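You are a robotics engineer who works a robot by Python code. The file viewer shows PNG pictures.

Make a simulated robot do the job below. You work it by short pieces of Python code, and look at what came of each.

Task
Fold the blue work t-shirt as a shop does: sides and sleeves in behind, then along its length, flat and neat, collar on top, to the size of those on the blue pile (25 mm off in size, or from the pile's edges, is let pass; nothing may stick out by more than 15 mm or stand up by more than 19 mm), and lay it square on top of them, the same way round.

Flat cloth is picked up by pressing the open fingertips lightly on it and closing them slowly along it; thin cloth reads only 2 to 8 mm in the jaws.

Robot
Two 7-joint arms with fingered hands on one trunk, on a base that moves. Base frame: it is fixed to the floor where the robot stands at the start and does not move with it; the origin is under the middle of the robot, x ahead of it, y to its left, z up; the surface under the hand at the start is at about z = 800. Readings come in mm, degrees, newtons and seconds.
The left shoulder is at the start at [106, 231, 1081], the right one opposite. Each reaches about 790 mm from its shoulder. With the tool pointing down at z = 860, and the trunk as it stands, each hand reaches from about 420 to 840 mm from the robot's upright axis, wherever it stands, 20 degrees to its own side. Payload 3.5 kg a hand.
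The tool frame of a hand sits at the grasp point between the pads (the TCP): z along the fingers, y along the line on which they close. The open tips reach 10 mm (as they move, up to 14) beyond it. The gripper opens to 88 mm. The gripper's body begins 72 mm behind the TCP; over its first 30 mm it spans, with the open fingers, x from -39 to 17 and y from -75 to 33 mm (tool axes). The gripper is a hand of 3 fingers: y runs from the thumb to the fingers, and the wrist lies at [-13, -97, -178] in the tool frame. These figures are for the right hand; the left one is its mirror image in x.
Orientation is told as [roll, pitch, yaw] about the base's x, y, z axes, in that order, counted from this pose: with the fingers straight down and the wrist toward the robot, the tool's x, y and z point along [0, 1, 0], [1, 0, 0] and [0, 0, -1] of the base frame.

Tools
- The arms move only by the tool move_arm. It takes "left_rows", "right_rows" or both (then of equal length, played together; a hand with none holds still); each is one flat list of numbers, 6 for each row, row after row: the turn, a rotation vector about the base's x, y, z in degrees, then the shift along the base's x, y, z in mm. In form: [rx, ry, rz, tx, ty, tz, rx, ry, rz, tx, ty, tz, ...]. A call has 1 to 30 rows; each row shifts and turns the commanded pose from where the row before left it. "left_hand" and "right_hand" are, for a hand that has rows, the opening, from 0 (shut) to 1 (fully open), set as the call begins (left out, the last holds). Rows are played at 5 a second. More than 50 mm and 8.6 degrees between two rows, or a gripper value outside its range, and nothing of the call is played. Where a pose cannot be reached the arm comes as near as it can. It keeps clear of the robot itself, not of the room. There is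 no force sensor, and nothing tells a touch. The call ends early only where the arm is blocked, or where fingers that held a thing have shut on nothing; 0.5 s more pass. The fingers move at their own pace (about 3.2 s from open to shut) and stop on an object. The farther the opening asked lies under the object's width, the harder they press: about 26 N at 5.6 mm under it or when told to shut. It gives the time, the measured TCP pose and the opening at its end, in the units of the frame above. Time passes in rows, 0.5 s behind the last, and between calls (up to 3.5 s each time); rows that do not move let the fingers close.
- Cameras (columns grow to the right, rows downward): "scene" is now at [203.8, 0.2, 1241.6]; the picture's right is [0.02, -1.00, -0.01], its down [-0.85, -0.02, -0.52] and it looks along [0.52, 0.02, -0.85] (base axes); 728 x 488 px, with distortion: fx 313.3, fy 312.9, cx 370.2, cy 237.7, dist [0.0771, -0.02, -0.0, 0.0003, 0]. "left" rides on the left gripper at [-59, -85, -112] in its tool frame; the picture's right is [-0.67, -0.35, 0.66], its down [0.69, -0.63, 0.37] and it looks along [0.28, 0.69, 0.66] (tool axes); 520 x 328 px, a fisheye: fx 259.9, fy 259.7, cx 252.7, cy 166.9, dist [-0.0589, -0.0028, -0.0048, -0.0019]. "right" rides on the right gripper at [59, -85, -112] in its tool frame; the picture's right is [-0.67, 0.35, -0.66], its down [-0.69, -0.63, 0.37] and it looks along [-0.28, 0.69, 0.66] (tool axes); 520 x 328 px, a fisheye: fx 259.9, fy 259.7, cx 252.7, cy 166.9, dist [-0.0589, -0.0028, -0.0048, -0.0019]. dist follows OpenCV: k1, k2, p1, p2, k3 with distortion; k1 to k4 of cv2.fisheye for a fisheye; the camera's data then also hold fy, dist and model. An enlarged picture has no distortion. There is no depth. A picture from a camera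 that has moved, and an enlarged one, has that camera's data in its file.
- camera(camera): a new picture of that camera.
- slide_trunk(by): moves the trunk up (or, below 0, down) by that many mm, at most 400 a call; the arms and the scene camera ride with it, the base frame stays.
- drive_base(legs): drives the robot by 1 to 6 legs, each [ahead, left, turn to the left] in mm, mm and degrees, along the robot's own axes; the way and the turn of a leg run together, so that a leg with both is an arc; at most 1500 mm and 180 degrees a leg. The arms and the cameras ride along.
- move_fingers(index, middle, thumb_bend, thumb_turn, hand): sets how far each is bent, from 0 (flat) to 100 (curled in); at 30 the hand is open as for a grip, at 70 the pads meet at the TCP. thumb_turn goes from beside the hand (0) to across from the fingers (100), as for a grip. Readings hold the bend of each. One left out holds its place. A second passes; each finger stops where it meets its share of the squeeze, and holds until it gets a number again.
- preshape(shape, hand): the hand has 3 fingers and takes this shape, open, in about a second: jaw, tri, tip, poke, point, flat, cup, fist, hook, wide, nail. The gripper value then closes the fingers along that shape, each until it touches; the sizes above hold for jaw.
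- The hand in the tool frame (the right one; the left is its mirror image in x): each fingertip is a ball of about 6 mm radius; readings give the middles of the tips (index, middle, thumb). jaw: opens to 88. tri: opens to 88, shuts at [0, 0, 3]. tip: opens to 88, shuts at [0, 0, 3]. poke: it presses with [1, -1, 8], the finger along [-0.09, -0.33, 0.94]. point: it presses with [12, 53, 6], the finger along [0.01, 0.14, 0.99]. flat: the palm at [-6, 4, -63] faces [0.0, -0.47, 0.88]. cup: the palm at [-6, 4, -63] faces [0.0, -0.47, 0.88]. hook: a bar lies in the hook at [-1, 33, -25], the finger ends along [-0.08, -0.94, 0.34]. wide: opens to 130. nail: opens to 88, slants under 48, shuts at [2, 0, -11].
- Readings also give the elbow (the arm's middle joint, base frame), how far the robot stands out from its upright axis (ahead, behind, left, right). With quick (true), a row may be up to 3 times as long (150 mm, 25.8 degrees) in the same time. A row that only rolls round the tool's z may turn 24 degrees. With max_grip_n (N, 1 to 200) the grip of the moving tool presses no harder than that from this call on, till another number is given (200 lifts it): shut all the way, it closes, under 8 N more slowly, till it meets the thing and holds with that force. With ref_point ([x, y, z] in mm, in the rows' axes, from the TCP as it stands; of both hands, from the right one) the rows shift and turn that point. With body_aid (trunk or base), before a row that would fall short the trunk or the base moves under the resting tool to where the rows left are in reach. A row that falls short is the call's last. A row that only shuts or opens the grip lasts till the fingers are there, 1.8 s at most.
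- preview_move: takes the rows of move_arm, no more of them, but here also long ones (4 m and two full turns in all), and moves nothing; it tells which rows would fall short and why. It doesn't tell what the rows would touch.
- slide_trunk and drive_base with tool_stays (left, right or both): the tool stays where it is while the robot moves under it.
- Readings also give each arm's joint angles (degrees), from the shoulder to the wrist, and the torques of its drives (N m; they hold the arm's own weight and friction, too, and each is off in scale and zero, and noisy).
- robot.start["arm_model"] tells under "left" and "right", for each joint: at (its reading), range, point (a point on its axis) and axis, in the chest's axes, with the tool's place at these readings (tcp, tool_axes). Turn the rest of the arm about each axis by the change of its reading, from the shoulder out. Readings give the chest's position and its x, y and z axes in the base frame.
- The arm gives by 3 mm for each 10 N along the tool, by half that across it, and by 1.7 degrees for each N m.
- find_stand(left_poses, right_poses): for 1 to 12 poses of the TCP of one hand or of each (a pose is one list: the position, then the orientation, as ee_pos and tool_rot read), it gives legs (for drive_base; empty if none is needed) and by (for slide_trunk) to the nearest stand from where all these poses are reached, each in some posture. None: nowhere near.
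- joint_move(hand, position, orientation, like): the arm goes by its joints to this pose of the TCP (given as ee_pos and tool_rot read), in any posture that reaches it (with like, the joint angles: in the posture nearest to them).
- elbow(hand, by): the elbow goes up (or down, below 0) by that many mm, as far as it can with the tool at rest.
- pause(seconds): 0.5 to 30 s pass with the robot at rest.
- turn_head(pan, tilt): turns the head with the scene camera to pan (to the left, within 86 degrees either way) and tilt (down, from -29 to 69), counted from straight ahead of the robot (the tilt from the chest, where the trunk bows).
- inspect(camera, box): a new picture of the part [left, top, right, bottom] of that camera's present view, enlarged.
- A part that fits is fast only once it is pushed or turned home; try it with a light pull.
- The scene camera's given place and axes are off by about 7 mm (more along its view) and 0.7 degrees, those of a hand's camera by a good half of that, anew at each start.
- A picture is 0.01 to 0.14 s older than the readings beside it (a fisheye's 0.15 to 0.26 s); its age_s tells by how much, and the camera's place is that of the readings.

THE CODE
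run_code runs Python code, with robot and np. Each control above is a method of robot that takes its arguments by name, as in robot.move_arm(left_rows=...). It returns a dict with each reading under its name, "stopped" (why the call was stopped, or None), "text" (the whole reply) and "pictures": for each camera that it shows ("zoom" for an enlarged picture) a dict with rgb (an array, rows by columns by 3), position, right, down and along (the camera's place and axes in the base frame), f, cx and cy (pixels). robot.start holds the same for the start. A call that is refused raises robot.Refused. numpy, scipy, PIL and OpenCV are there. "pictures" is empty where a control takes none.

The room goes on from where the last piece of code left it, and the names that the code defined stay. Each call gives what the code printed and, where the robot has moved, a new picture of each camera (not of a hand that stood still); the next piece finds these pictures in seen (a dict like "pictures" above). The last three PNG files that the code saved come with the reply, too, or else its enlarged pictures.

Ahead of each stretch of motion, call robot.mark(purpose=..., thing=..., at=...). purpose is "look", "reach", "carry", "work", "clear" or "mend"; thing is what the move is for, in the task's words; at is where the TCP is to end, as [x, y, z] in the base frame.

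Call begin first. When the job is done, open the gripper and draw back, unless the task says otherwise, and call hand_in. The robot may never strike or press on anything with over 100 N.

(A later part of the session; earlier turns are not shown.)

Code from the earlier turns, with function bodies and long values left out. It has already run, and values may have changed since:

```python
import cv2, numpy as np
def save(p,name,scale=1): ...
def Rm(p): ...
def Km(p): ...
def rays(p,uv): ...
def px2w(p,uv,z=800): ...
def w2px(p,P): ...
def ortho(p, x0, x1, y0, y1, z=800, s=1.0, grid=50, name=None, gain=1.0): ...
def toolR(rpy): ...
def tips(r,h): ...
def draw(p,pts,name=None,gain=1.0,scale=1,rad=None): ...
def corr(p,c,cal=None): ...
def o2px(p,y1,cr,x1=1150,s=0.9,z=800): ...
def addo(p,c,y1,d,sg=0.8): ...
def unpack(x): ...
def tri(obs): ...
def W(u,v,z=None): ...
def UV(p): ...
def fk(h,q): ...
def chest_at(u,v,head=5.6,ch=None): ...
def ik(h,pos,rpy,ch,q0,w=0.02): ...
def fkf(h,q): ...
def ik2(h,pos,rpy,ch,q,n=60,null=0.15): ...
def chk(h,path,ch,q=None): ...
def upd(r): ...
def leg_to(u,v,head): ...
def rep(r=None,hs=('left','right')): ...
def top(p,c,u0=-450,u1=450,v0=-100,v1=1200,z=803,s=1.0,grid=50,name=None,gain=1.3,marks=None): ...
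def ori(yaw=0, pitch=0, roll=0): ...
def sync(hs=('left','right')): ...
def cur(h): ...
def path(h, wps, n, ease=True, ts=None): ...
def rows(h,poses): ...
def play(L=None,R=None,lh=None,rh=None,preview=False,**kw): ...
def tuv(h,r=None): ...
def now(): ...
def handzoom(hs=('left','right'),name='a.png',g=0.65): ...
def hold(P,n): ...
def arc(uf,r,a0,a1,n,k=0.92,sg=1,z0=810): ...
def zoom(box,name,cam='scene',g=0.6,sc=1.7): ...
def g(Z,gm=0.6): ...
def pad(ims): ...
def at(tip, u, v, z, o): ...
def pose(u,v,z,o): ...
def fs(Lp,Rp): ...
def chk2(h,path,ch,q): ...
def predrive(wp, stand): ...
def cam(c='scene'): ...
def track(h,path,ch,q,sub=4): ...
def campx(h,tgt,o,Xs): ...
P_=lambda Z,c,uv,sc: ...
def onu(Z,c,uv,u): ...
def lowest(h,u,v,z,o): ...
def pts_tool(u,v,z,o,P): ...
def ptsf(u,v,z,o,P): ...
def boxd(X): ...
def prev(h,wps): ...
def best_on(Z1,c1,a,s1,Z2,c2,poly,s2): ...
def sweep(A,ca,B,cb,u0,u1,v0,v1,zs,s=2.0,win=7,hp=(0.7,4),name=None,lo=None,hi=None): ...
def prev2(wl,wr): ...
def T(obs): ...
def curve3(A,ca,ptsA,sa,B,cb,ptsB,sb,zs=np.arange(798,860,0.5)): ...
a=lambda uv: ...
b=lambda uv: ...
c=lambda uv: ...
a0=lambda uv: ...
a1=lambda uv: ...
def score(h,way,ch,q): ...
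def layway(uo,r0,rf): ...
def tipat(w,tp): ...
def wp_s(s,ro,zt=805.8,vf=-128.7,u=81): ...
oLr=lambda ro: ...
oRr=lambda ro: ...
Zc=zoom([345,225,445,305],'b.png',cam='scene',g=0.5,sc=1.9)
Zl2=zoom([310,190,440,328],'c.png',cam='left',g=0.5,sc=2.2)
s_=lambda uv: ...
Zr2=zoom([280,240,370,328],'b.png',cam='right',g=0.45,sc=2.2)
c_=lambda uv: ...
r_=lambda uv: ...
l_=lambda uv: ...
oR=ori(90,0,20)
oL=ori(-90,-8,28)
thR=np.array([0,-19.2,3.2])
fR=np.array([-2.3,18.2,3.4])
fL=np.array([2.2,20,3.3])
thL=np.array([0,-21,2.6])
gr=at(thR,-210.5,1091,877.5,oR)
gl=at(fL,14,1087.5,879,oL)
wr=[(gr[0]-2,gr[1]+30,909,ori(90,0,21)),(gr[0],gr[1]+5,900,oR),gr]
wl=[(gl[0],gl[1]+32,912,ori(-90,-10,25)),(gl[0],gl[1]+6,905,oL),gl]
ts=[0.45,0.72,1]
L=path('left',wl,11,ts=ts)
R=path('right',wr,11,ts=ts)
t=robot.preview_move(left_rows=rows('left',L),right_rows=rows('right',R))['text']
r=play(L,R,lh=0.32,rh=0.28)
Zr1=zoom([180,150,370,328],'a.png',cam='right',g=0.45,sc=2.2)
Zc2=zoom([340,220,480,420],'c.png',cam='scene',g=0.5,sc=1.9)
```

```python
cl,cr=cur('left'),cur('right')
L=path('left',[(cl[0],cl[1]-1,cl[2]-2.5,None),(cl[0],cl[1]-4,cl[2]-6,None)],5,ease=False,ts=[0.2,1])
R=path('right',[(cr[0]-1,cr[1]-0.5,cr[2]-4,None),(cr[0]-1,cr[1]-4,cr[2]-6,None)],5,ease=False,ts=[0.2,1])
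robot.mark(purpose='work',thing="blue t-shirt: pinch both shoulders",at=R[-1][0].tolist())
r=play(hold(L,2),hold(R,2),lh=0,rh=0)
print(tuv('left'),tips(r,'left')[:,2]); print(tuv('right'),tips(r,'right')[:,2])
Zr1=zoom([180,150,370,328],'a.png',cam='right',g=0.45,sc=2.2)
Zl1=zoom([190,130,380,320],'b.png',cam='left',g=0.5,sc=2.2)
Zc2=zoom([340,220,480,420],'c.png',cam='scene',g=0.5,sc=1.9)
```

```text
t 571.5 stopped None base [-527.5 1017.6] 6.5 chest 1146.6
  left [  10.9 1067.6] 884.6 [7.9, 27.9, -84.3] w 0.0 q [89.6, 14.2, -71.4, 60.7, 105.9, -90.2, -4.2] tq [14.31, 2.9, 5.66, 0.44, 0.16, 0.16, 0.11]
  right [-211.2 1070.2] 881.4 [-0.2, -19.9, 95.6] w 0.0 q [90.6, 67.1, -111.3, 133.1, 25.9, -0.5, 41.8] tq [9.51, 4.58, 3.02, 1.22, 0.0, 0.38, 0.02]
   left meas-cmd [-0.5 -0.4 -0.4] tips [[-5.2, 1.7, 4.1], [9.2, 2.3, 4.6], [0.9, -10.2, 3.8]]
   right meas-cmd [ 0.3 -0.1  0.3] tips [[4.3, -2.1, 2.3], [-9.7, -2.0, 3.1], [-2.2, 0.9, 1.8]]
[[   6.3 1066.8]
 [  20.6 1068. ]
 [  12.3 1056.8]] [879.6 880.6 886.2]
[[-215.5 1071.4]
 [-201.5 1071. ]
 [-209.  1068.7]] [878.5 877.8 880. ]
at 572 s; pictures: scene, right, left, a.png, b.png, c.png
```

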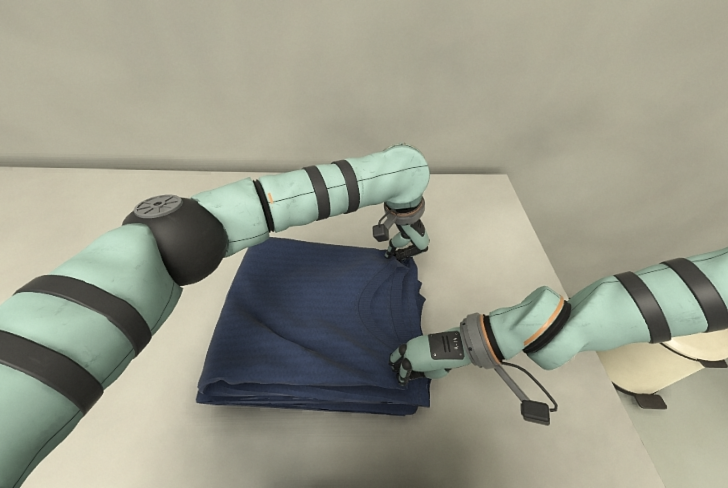

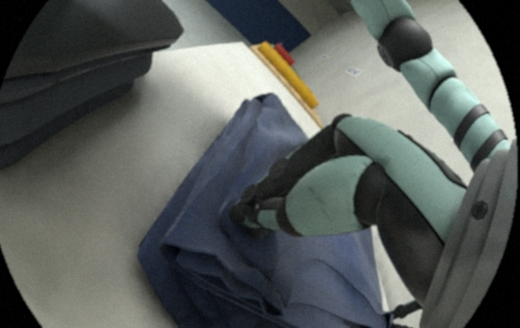

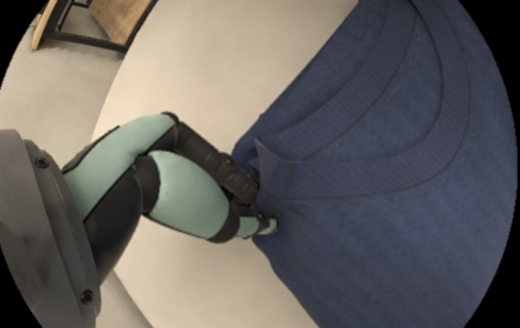

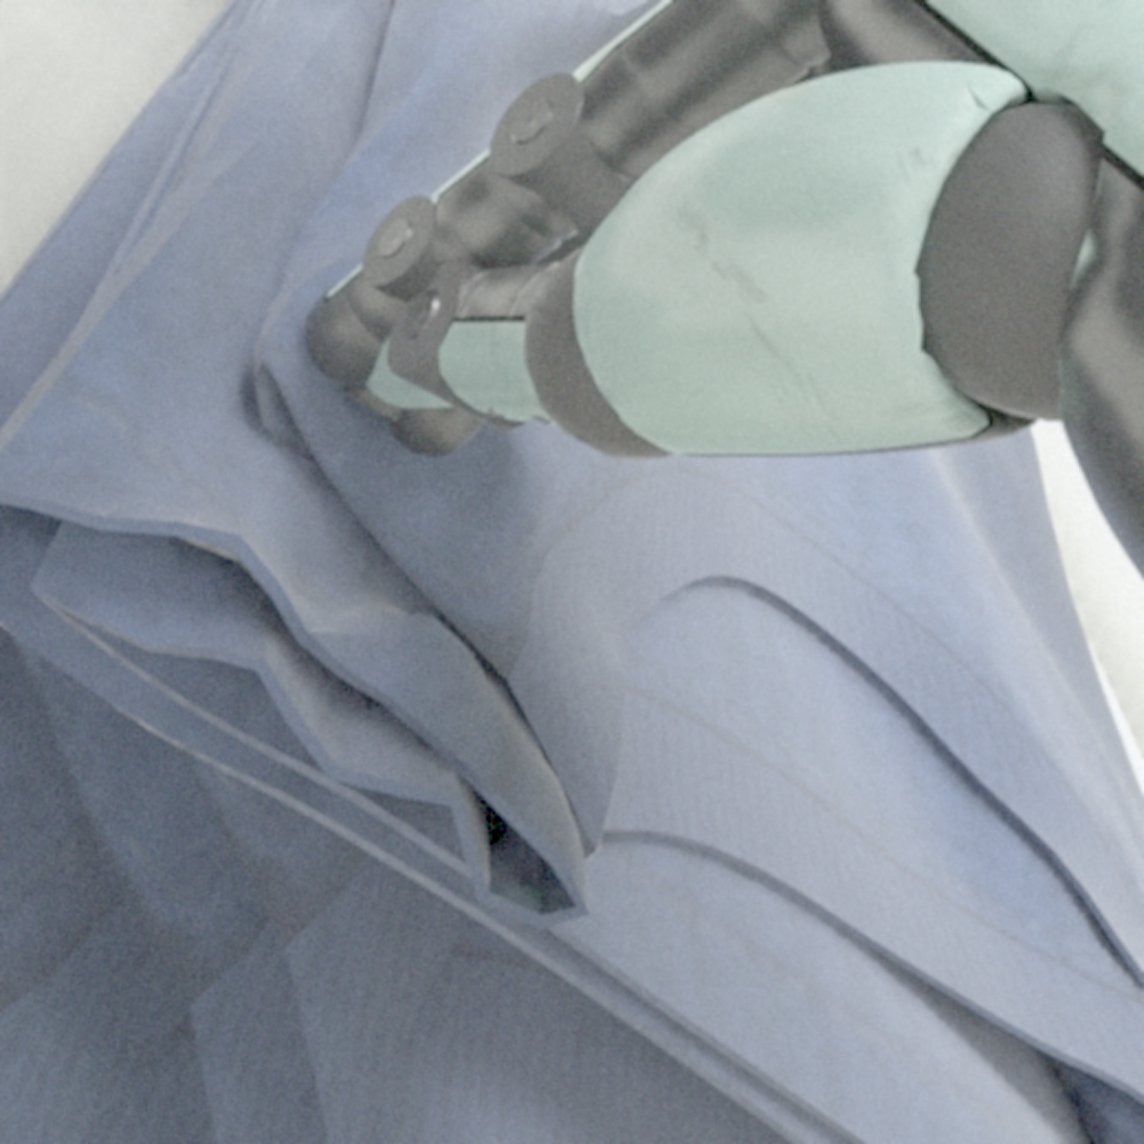

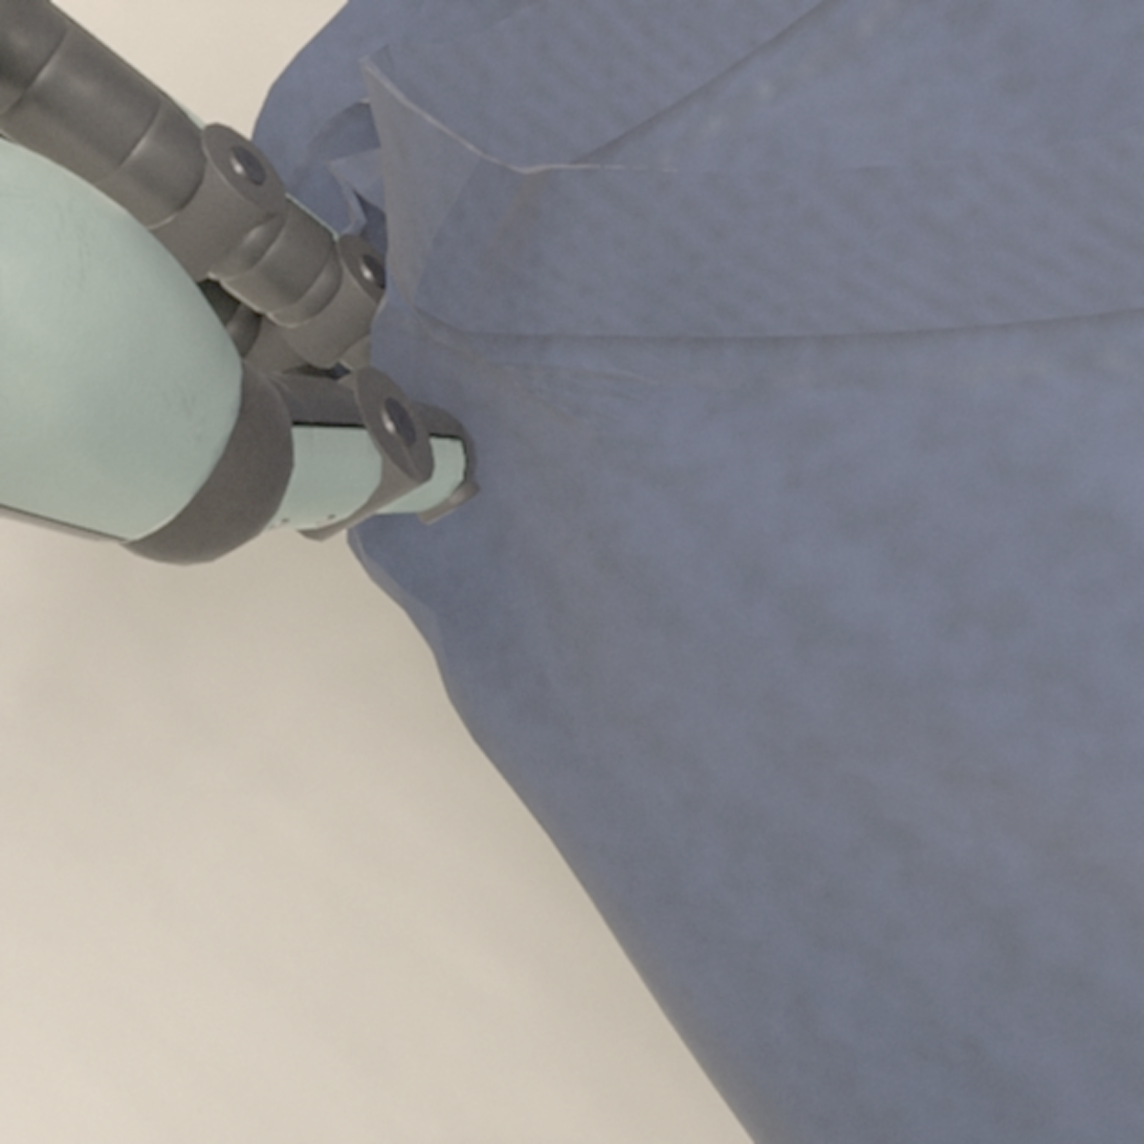

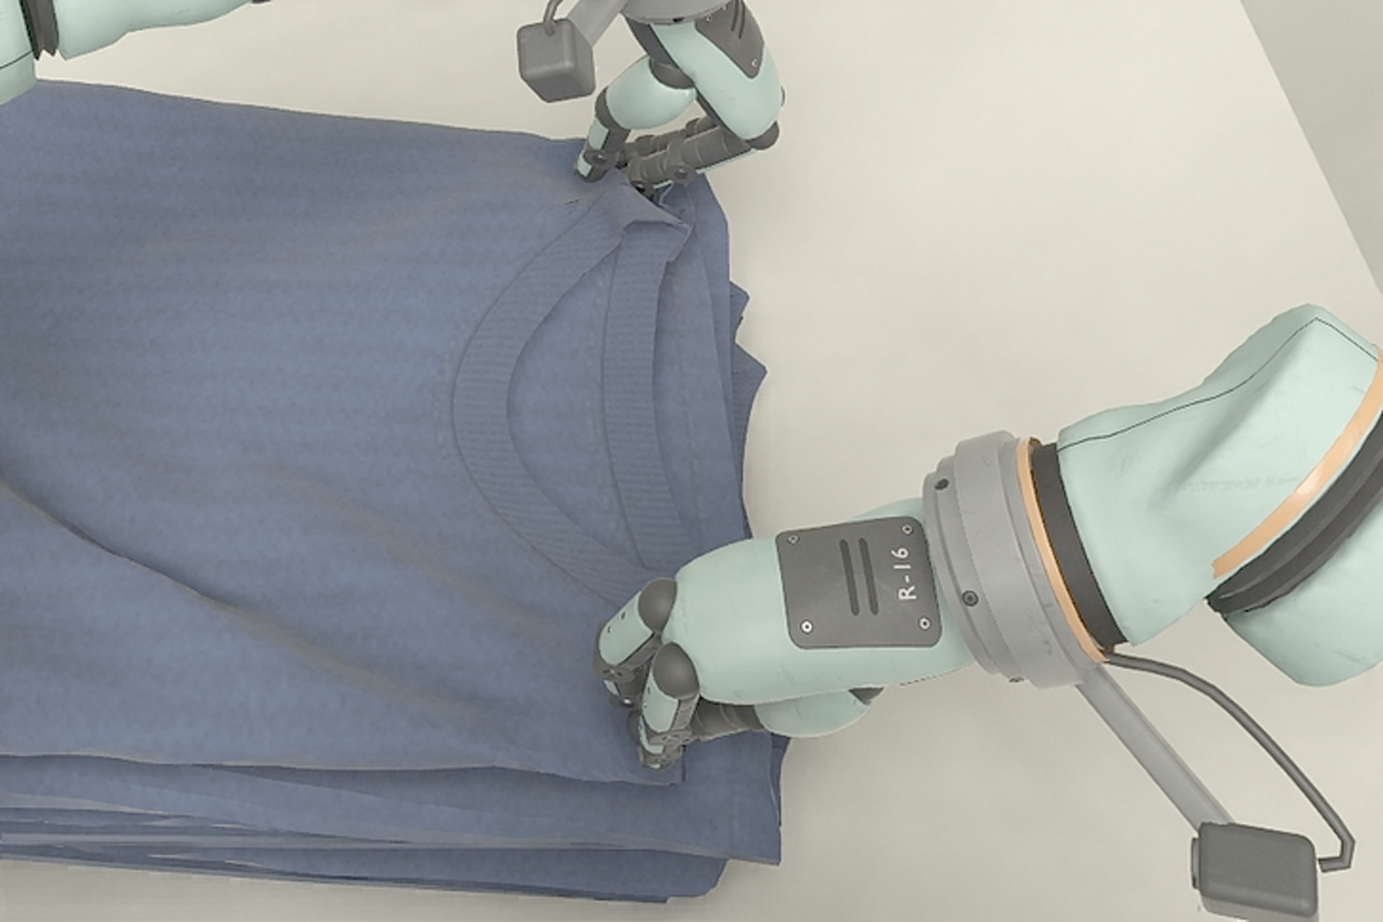

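```python
oR=ori(90,0,32); thR=np.array([0,-21.2,2.9]); fR=np.array([-2.3,20.3,3.4])
g1=at(thR,-215,1086,884,ori(90,0,26)); g2=at(thR,-216,1093,880,oR); g3=at(thR,-216,1091,873,oR)
print(np.round(g3[:3],1),tipat(g3,fR),lowest('right',*g3))
R=path('right',[g1,g2,g3],8,ease=False,ts=[3/8,6/8,1])
t=robot.preview_move(right_rows=rows('right',R))['text']; print(t[:60]); assert t.startswith('every row')
robot.mark(purpose='mend',thing="blue t-shirt's near shoulder",at=R[-1][0].tolist())
r=play(None,R,rh=0.33)
print(tuv('right'),tips(r,'right')[:,2])
Zr1=zoom([180,160,320,300],'a.png',cam='right',g=0.45,sc=2.2)
Zc2=zoom([360,330,450,410],'c.png',cam='scene',g=0.5,sc=1.9)
```

```text
[-216.  1074.6  886.7] [-213.7 1055.5  894.6] {'cam': [-275.0, 1206.0, 937.0], 'wrist': [-203.0, 1251.0, 986.0], 'heel': [-233.0, 1176.0, 908.0], 'heel2': [-177.0, 1176.0, 908.0]}
every row is in reach
right fingertips at the last pose, as 
t 573.8 stopped None base [-527.5 1017.6] 6.5 chest 1146.6
  right [-215.2 1074.7] 886.2 [-0.4, -31.8, 95.8] w 28.3 q [74.9, 72.0, -100.6, 131.1, 20.4, 11.9, 32.6] tq [8.88, 5.97, 3.08, 1.76, 0.08, 0.46, 0.02]
   right meas-cmd [ 0.8 -0.1 -0.5] tips [[5.1, 20.0, 2.6], [-8.7, 20.2, 3.1], [0.3, -20.8, 3.5]]
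[[-220.3 1056.4]
 [-206.5 1055.9]
 [-215.4 1090.6]] [894.5 894.3 872.3]
at 574 s; pictures: scene, right, a.png, c.png
```

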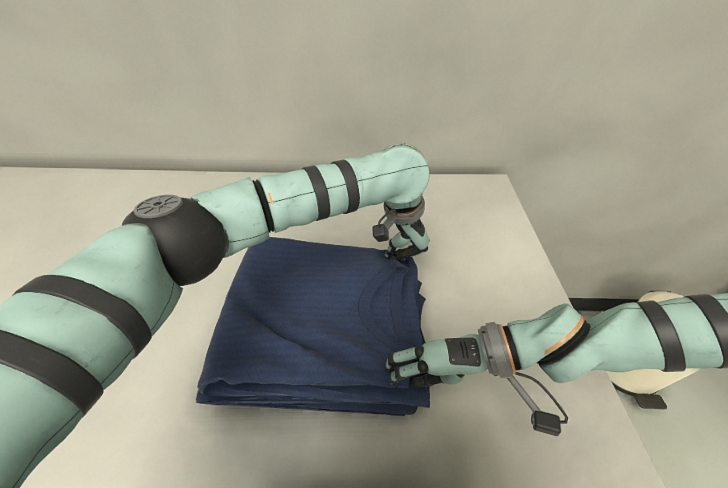

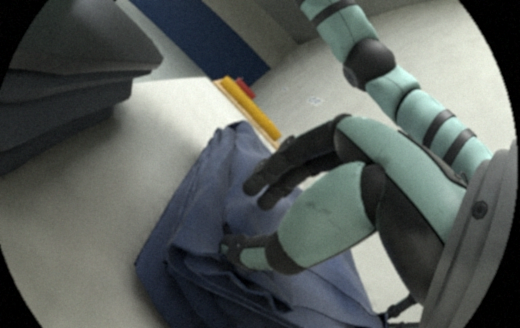

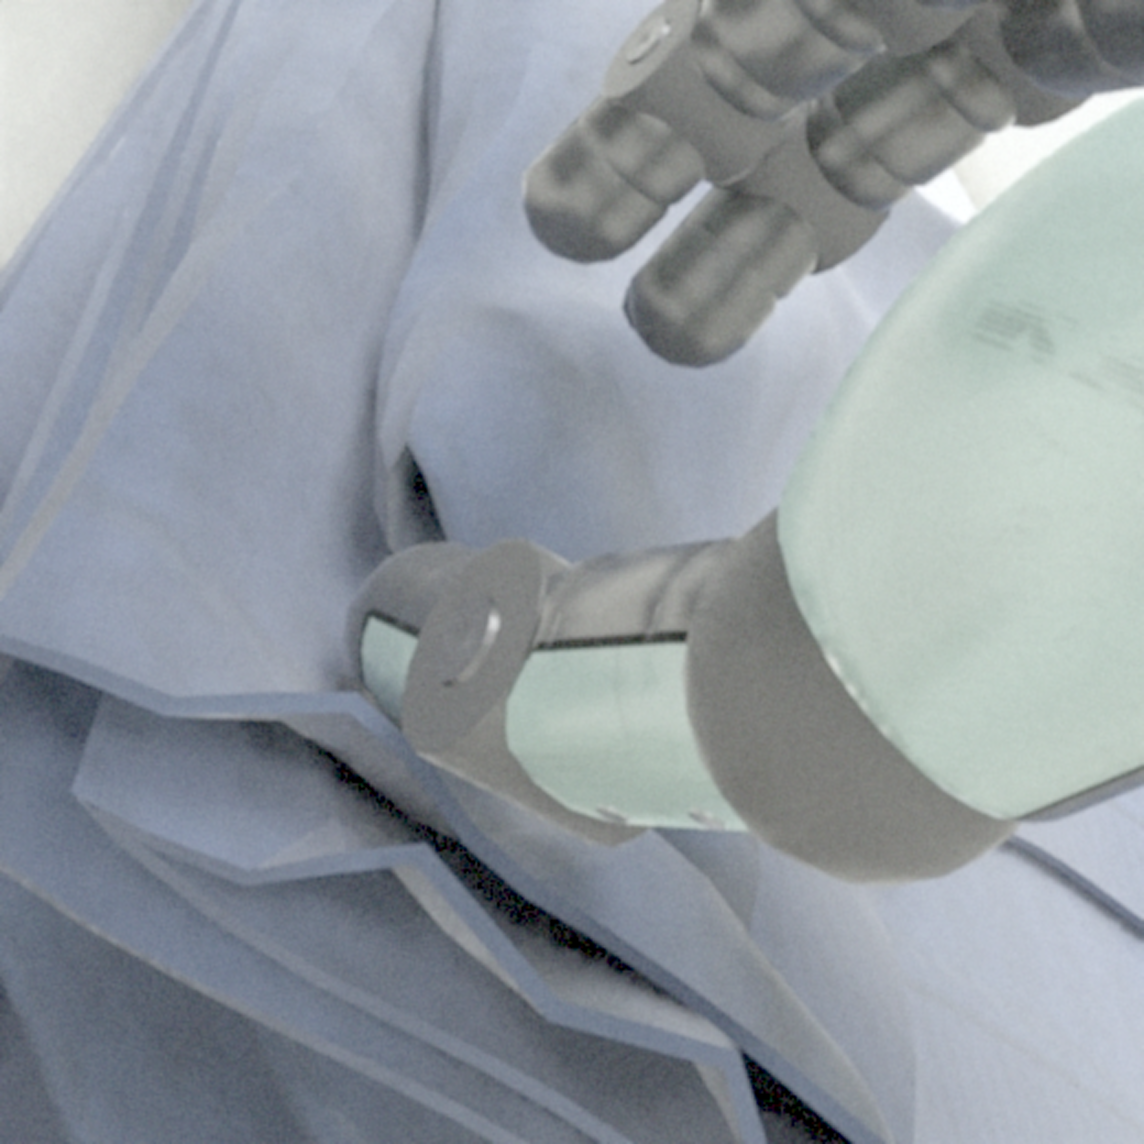

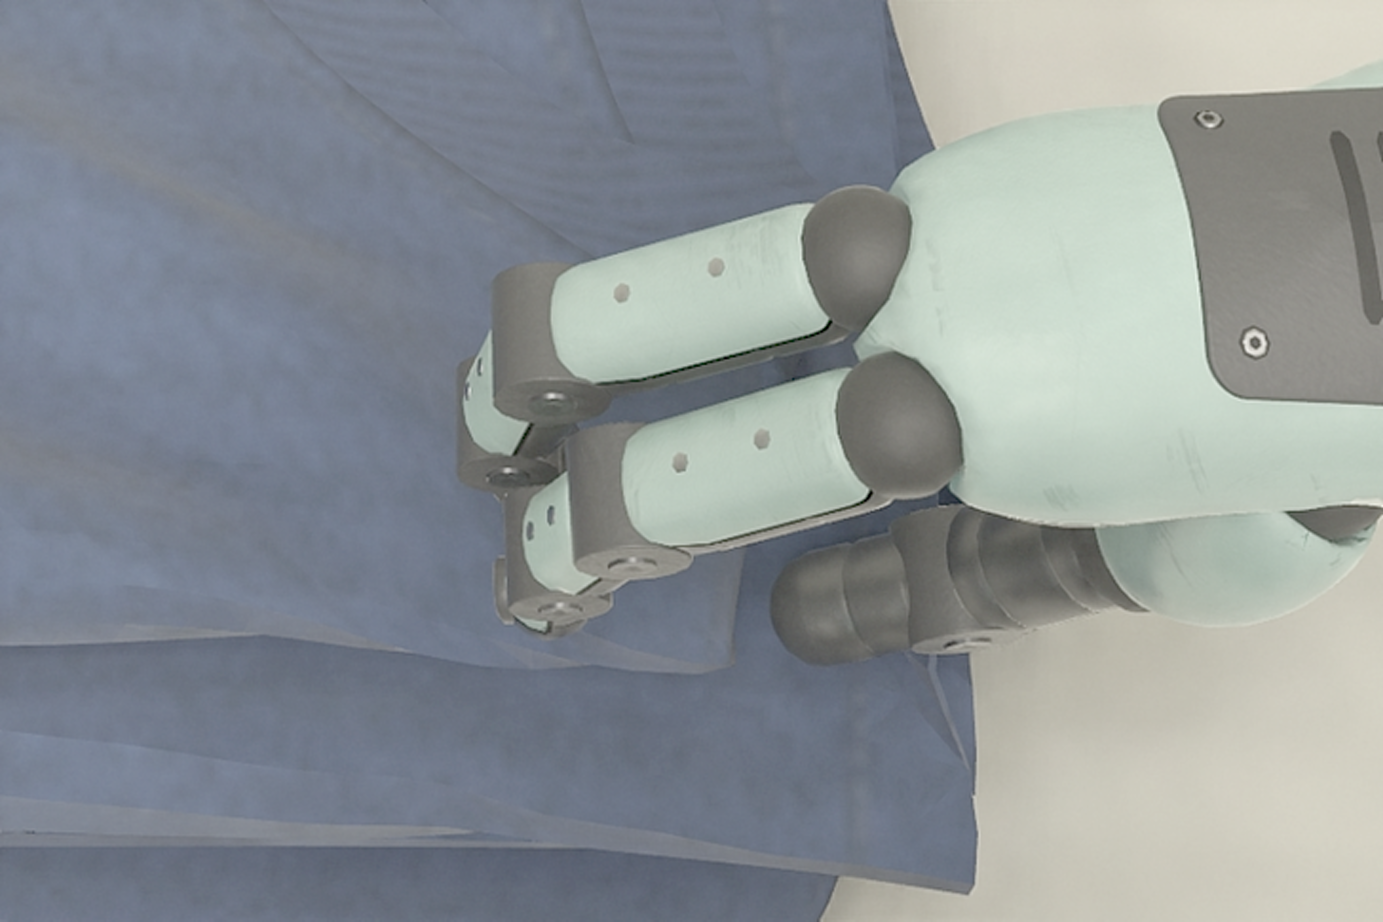

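```python
cr=cur('right')
R=path('right',[(cr[0],cr[1]-19,cr[2]+0.5,None)],4)
robot.mark(purpose='mend',thing="blue t-shirt's near shoulder",at=R[-1][0].tolist())
r=play(None,R)
print(tuv('right'),tips(r,'right')[:,2])
Zr1=zoom([180,160,320,300],'a.png',cam='right',g=0.45,sc=2.2)
Zc2=zoom([360,330,450,410],'c.png',cam='scene',g=0.5,sc=1.9)
```

```text
t 575.0 stopped None base [-527.5 1017.6] 6.5 chest 1146.6
  right [-215.6 1055.2] 887.8 [-0.4, -31.8, 95.8] w 28.3 q [73.8, 68.7, -97.8, 131.2, 22.6, 7.5, 33.7] tq [8.75, 6.04, 3.32, 1.76, 0.03, 0.51, 0.02]
   right meas-cmd [0.4 0.4 0.6] tips [[5.1, 20.0, 2.6], [-8.7, 20.2, 3.1], [0.3, -20.8, 3.5]]
[[-220.7 1036.8]
 [-206.9 1036.4]
 [-215.8 1071. ]] [896.1 895.9 873.9]
at 575 s; pictures: scene, right, a.png, c.png
```

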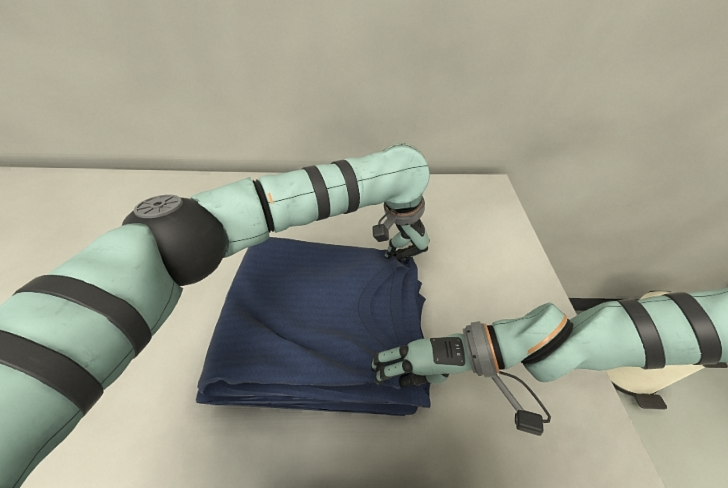

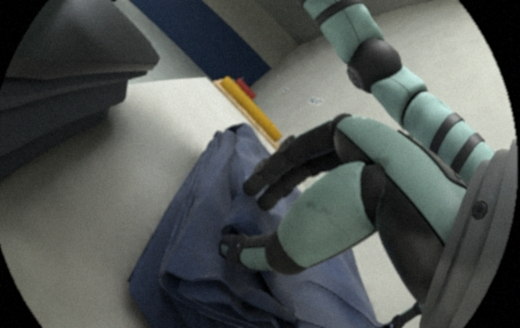

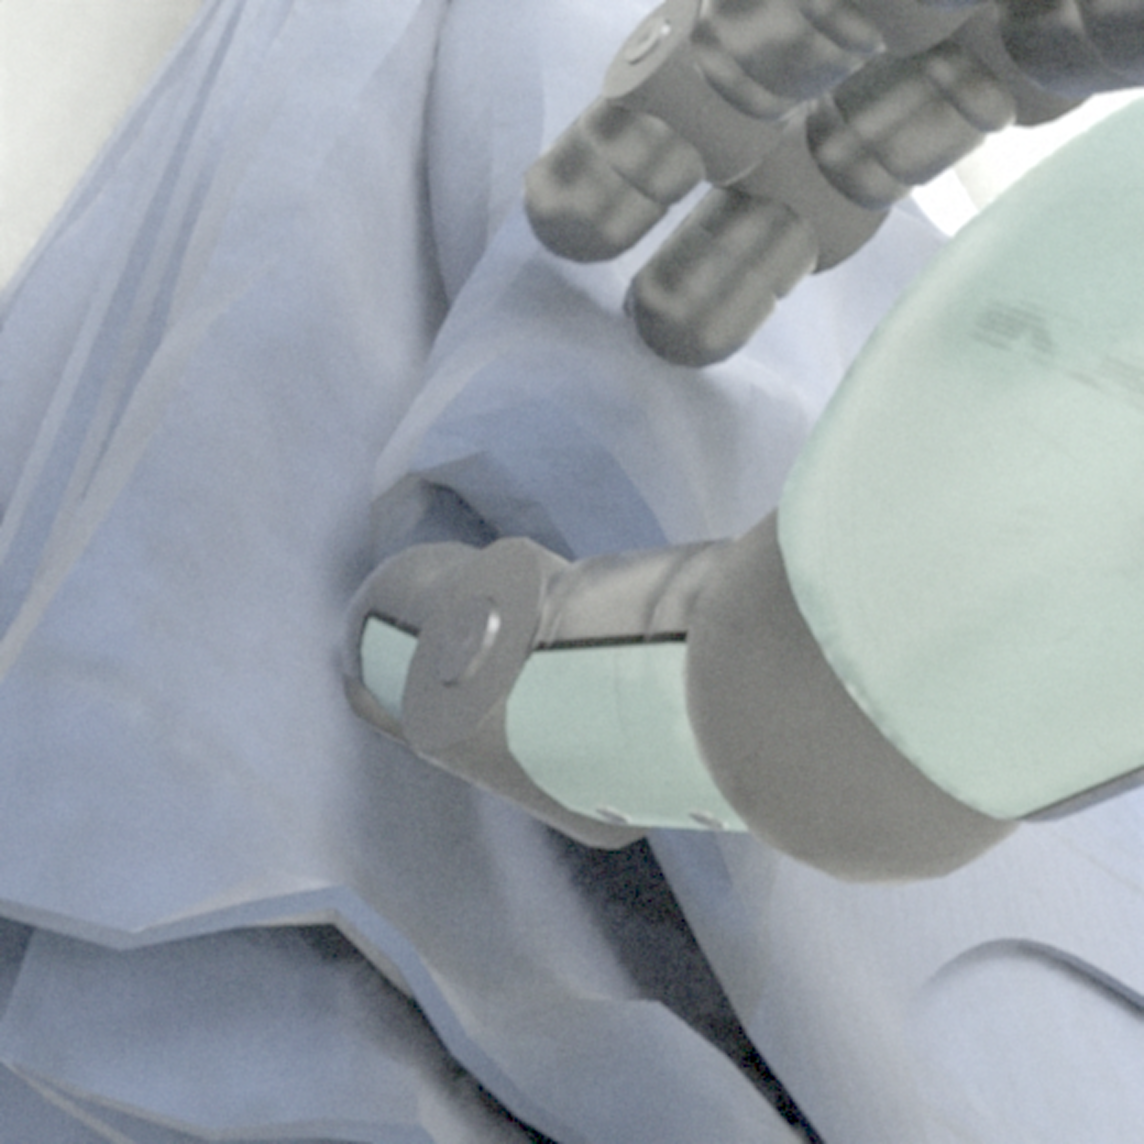

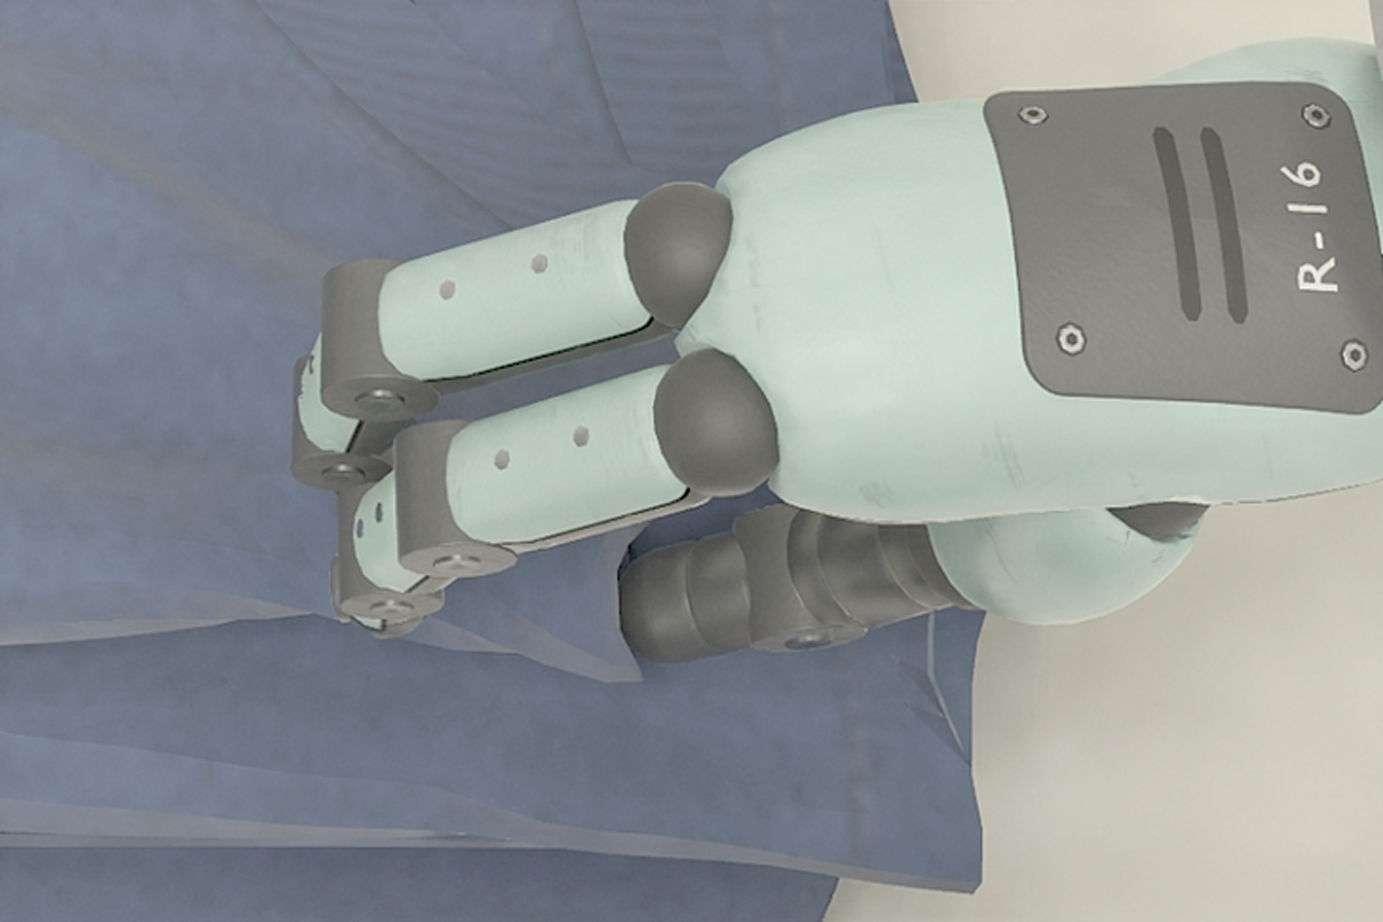

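```python
oR=ori(90,0,11)
g=at(thR,-215.5,1071,873.5,oR); print(np.round(g[:3],1),tipat(g,fR))
R=path('right',[at(thR,-215.8,1071,873.5,ori(90,0,22)),g],4)
robot.mark(purpose='mend',thing="blue t-shirt's near shoulder: pinch",at=R[-1][0].tolist())
r=play(None,R)
cr=cur('right')
R=path('right',[(cr[0],cr[1]+8,cr[2]-1.8,None)],5,ease=False)
r=play(None,hold(R,2),rh=0)
print(tuv('right'),tips(r,'right')[:,2])
Zr1=zoom([180,150,320,290],'a.png',cam='right',g=0.45,sc=2.2)
Zc2=zoom([360,330,450,410],'c.png',cam='scene',g=0.5,sc=1.9)
```

```text
[-215.5 1050.7  880.4] [-213.2 1030.2  880.9]
t 576.3 stopped None base [-527.5 1017.6] 6.5 chest 1146.5
  right [-215.3 1051. ] 880.6 [-0.2, -11.0, 95.6] w 28.4 q [99.5, 59.0, -114.2, 134.2, 36.4, -12.1, 46.6] tq [10.31, 3.39, 3.22, 0.71, -0.01, 0.31, 0.03]
   right meas-cmd [ 0.2 -0.2  0.2] tips [[5.1, 20.0, 2.6], [-8.7, 20.2, 3.1], [0.3, -20.8, 3.5]]
t 578.2 stopped None base [-527.5 1017.5] 6.5 chest 1146.6
  right [-214.5 1058.7] 879.1 [-0.2, -11.1, 95.6] w 0.0 q [99.7, 60.2, -115.5, 134.3, 35.8, -10.6, 45.4] tq [9.76, 3.39, 2.68, 0.66, 0.0, 0.12, 0.03]
   right meas-cmd [1.  0.1 0.5] tips [[5.9, 4.3, 4.6], [-8.8, 6.2, 4.4], [0.0, -9.4, 2.8]]
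[[-220.4 1053.6]
 [-205.7 1051.8]
 [-214.5 1067.4]] [875.4 876.  874.5]
at 579 s; pictures: scene, right, a.png, c.png
```

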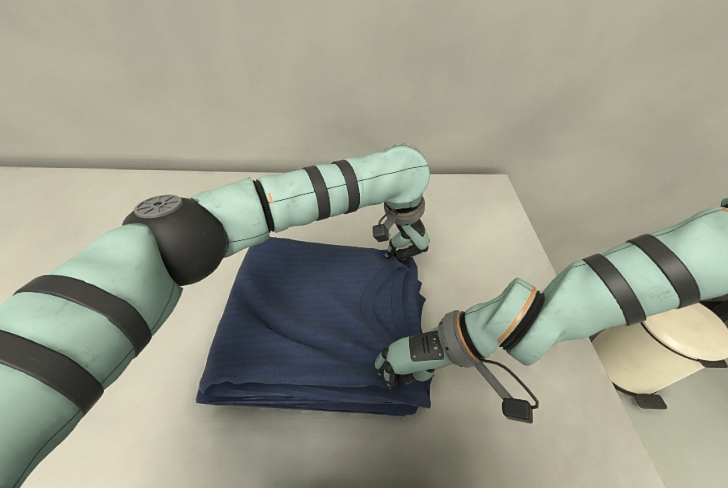

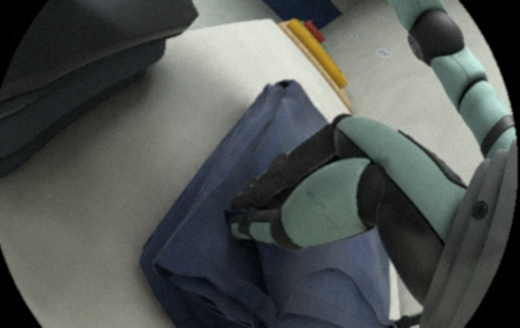

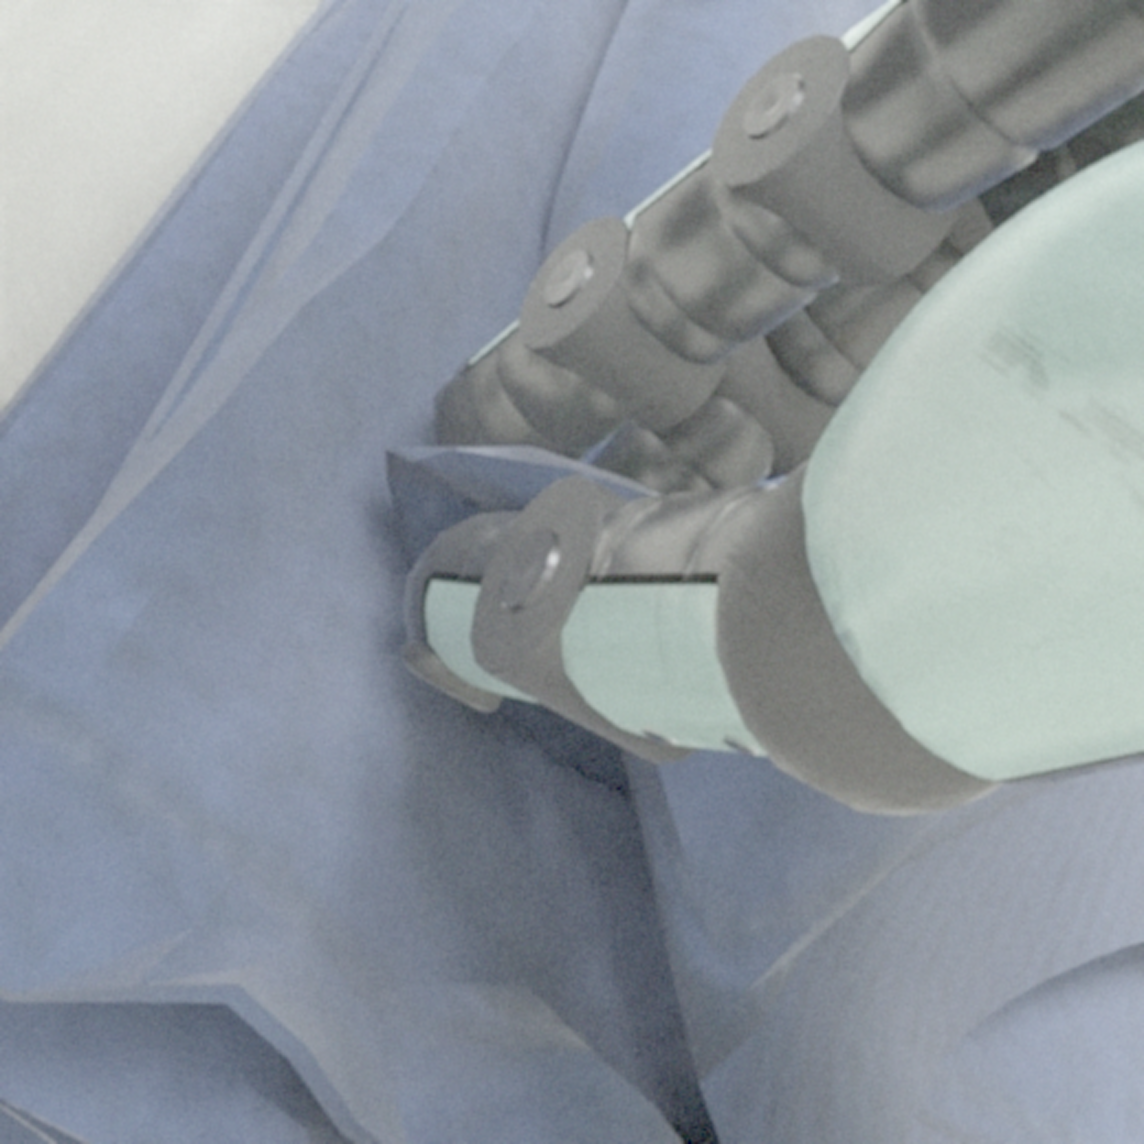

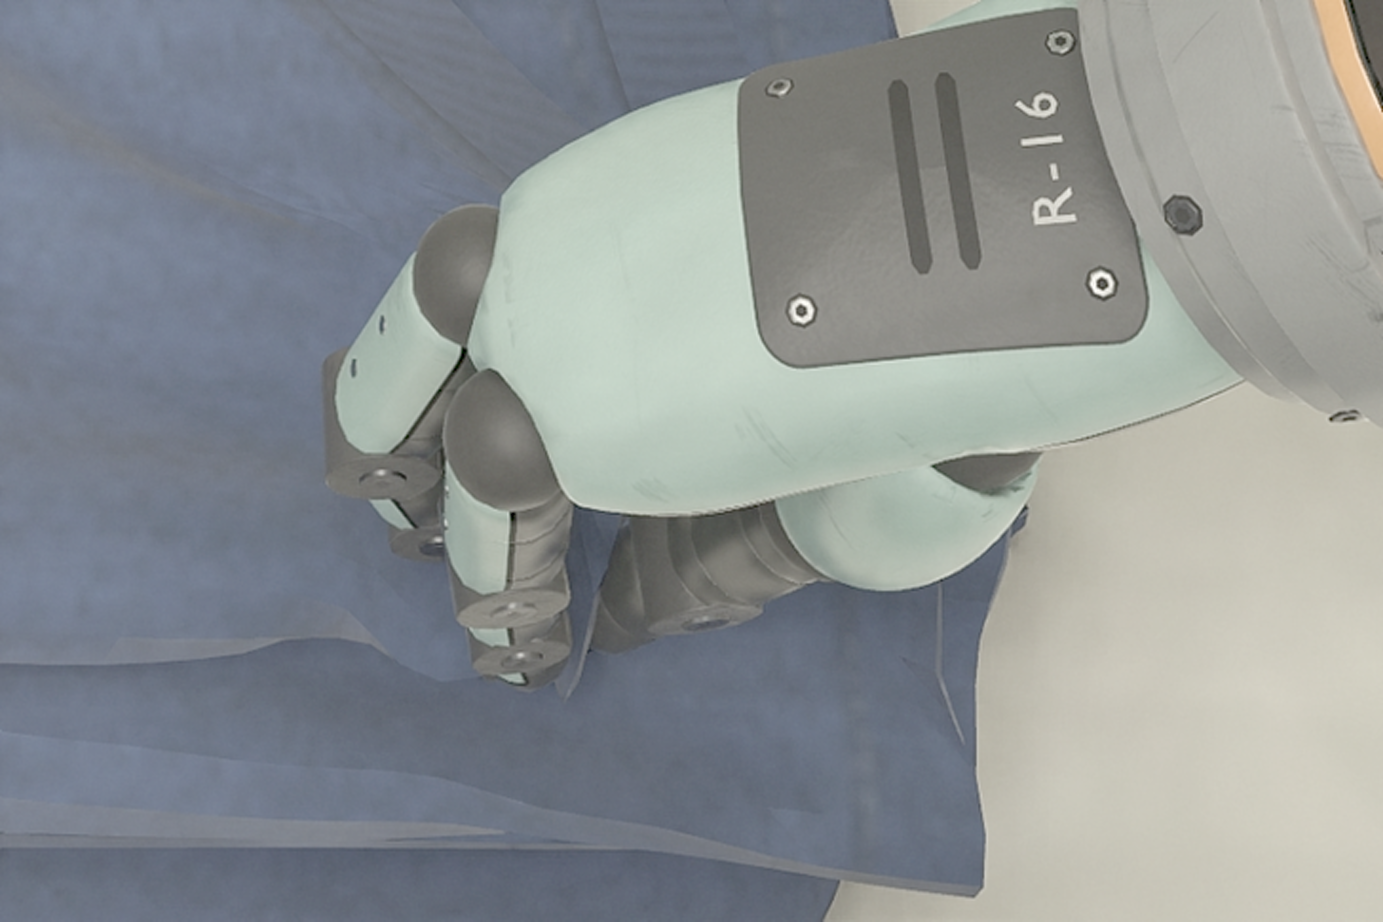

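```python
wl=[(11.5,1070,900,None),(13,1086,902,None),(13,1094,889,None)]
wr=[(-216.5,1060,897,ori(90,0,13)),(-220,1075,899,ori(90,0,16)),(-220,1083,885,ori(90,0,17))]
ts=[0.3,0.68,1]
L=path('left',wl,11,ts=ts); R=path('right',wr,11,ts=ts)
t=robot.preview_move(left_rows=rows('left',L),right_rows=rows('right',R))['text']; print(t[:60]); assert t.startswith('every row')
robot.mark(purpose='work',thing="blue t-shirt: draw the top half over the hem",at=R[-1][0].tolist())
r=play(L,R)
Zp=zoom([170,210,470,430],'a.png',cam='scene',g=0.55,sc=1.9)
top(Zp,'scene',-270,100,720,1180,z=880,s=2.8,grid=25,name='b.png',gain=2);
Zr1=zoom([130,60,390,328],'c.png',cam='right',g=0.45,sc=2.2)
```

```text
every row is in reach
left fingertips at the last pose, as n
t 581.4 stopped None base [-527.5 1017.5] 6.5 chest 1146.6
  left [  12.  1094.1] 888.6 [7.9, 27.9, -84.3] w 0.0 q [91.6, 8.7, -70.7, 53.4, 106.2, -90.4, -5.7] tq [14.52, 3.67, 5.58, 0.66, 0.23, 0.25, 0.1]
  right [-219.5 1082.9] 884.7 [-0.5, -17.1, 95.9] w 0.0 q [94.8, 68.7, -115.3, 135.9, 30.2, -2.2, 39.0] tq [9.17, 4.51, 2.84, 1.19, 0.0, 0.29, 0.04]
   left meas-cmd [-1.  -0.2 -0.4] tips [[-5.2, 1.7, 4.1], [10.2, 2.4, 4.9], [0.3, -11.0, 4.2]]
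   right meas-cmd [ 0.5  0.1 -0.3] tips [[6.0, 4.3, 4.0], [-8.7, 6.0, 5.2], [0.3, -7.4, 3.1]]
at 584 s; pictures: scene, right, left, a.png, b.png, c.png
```

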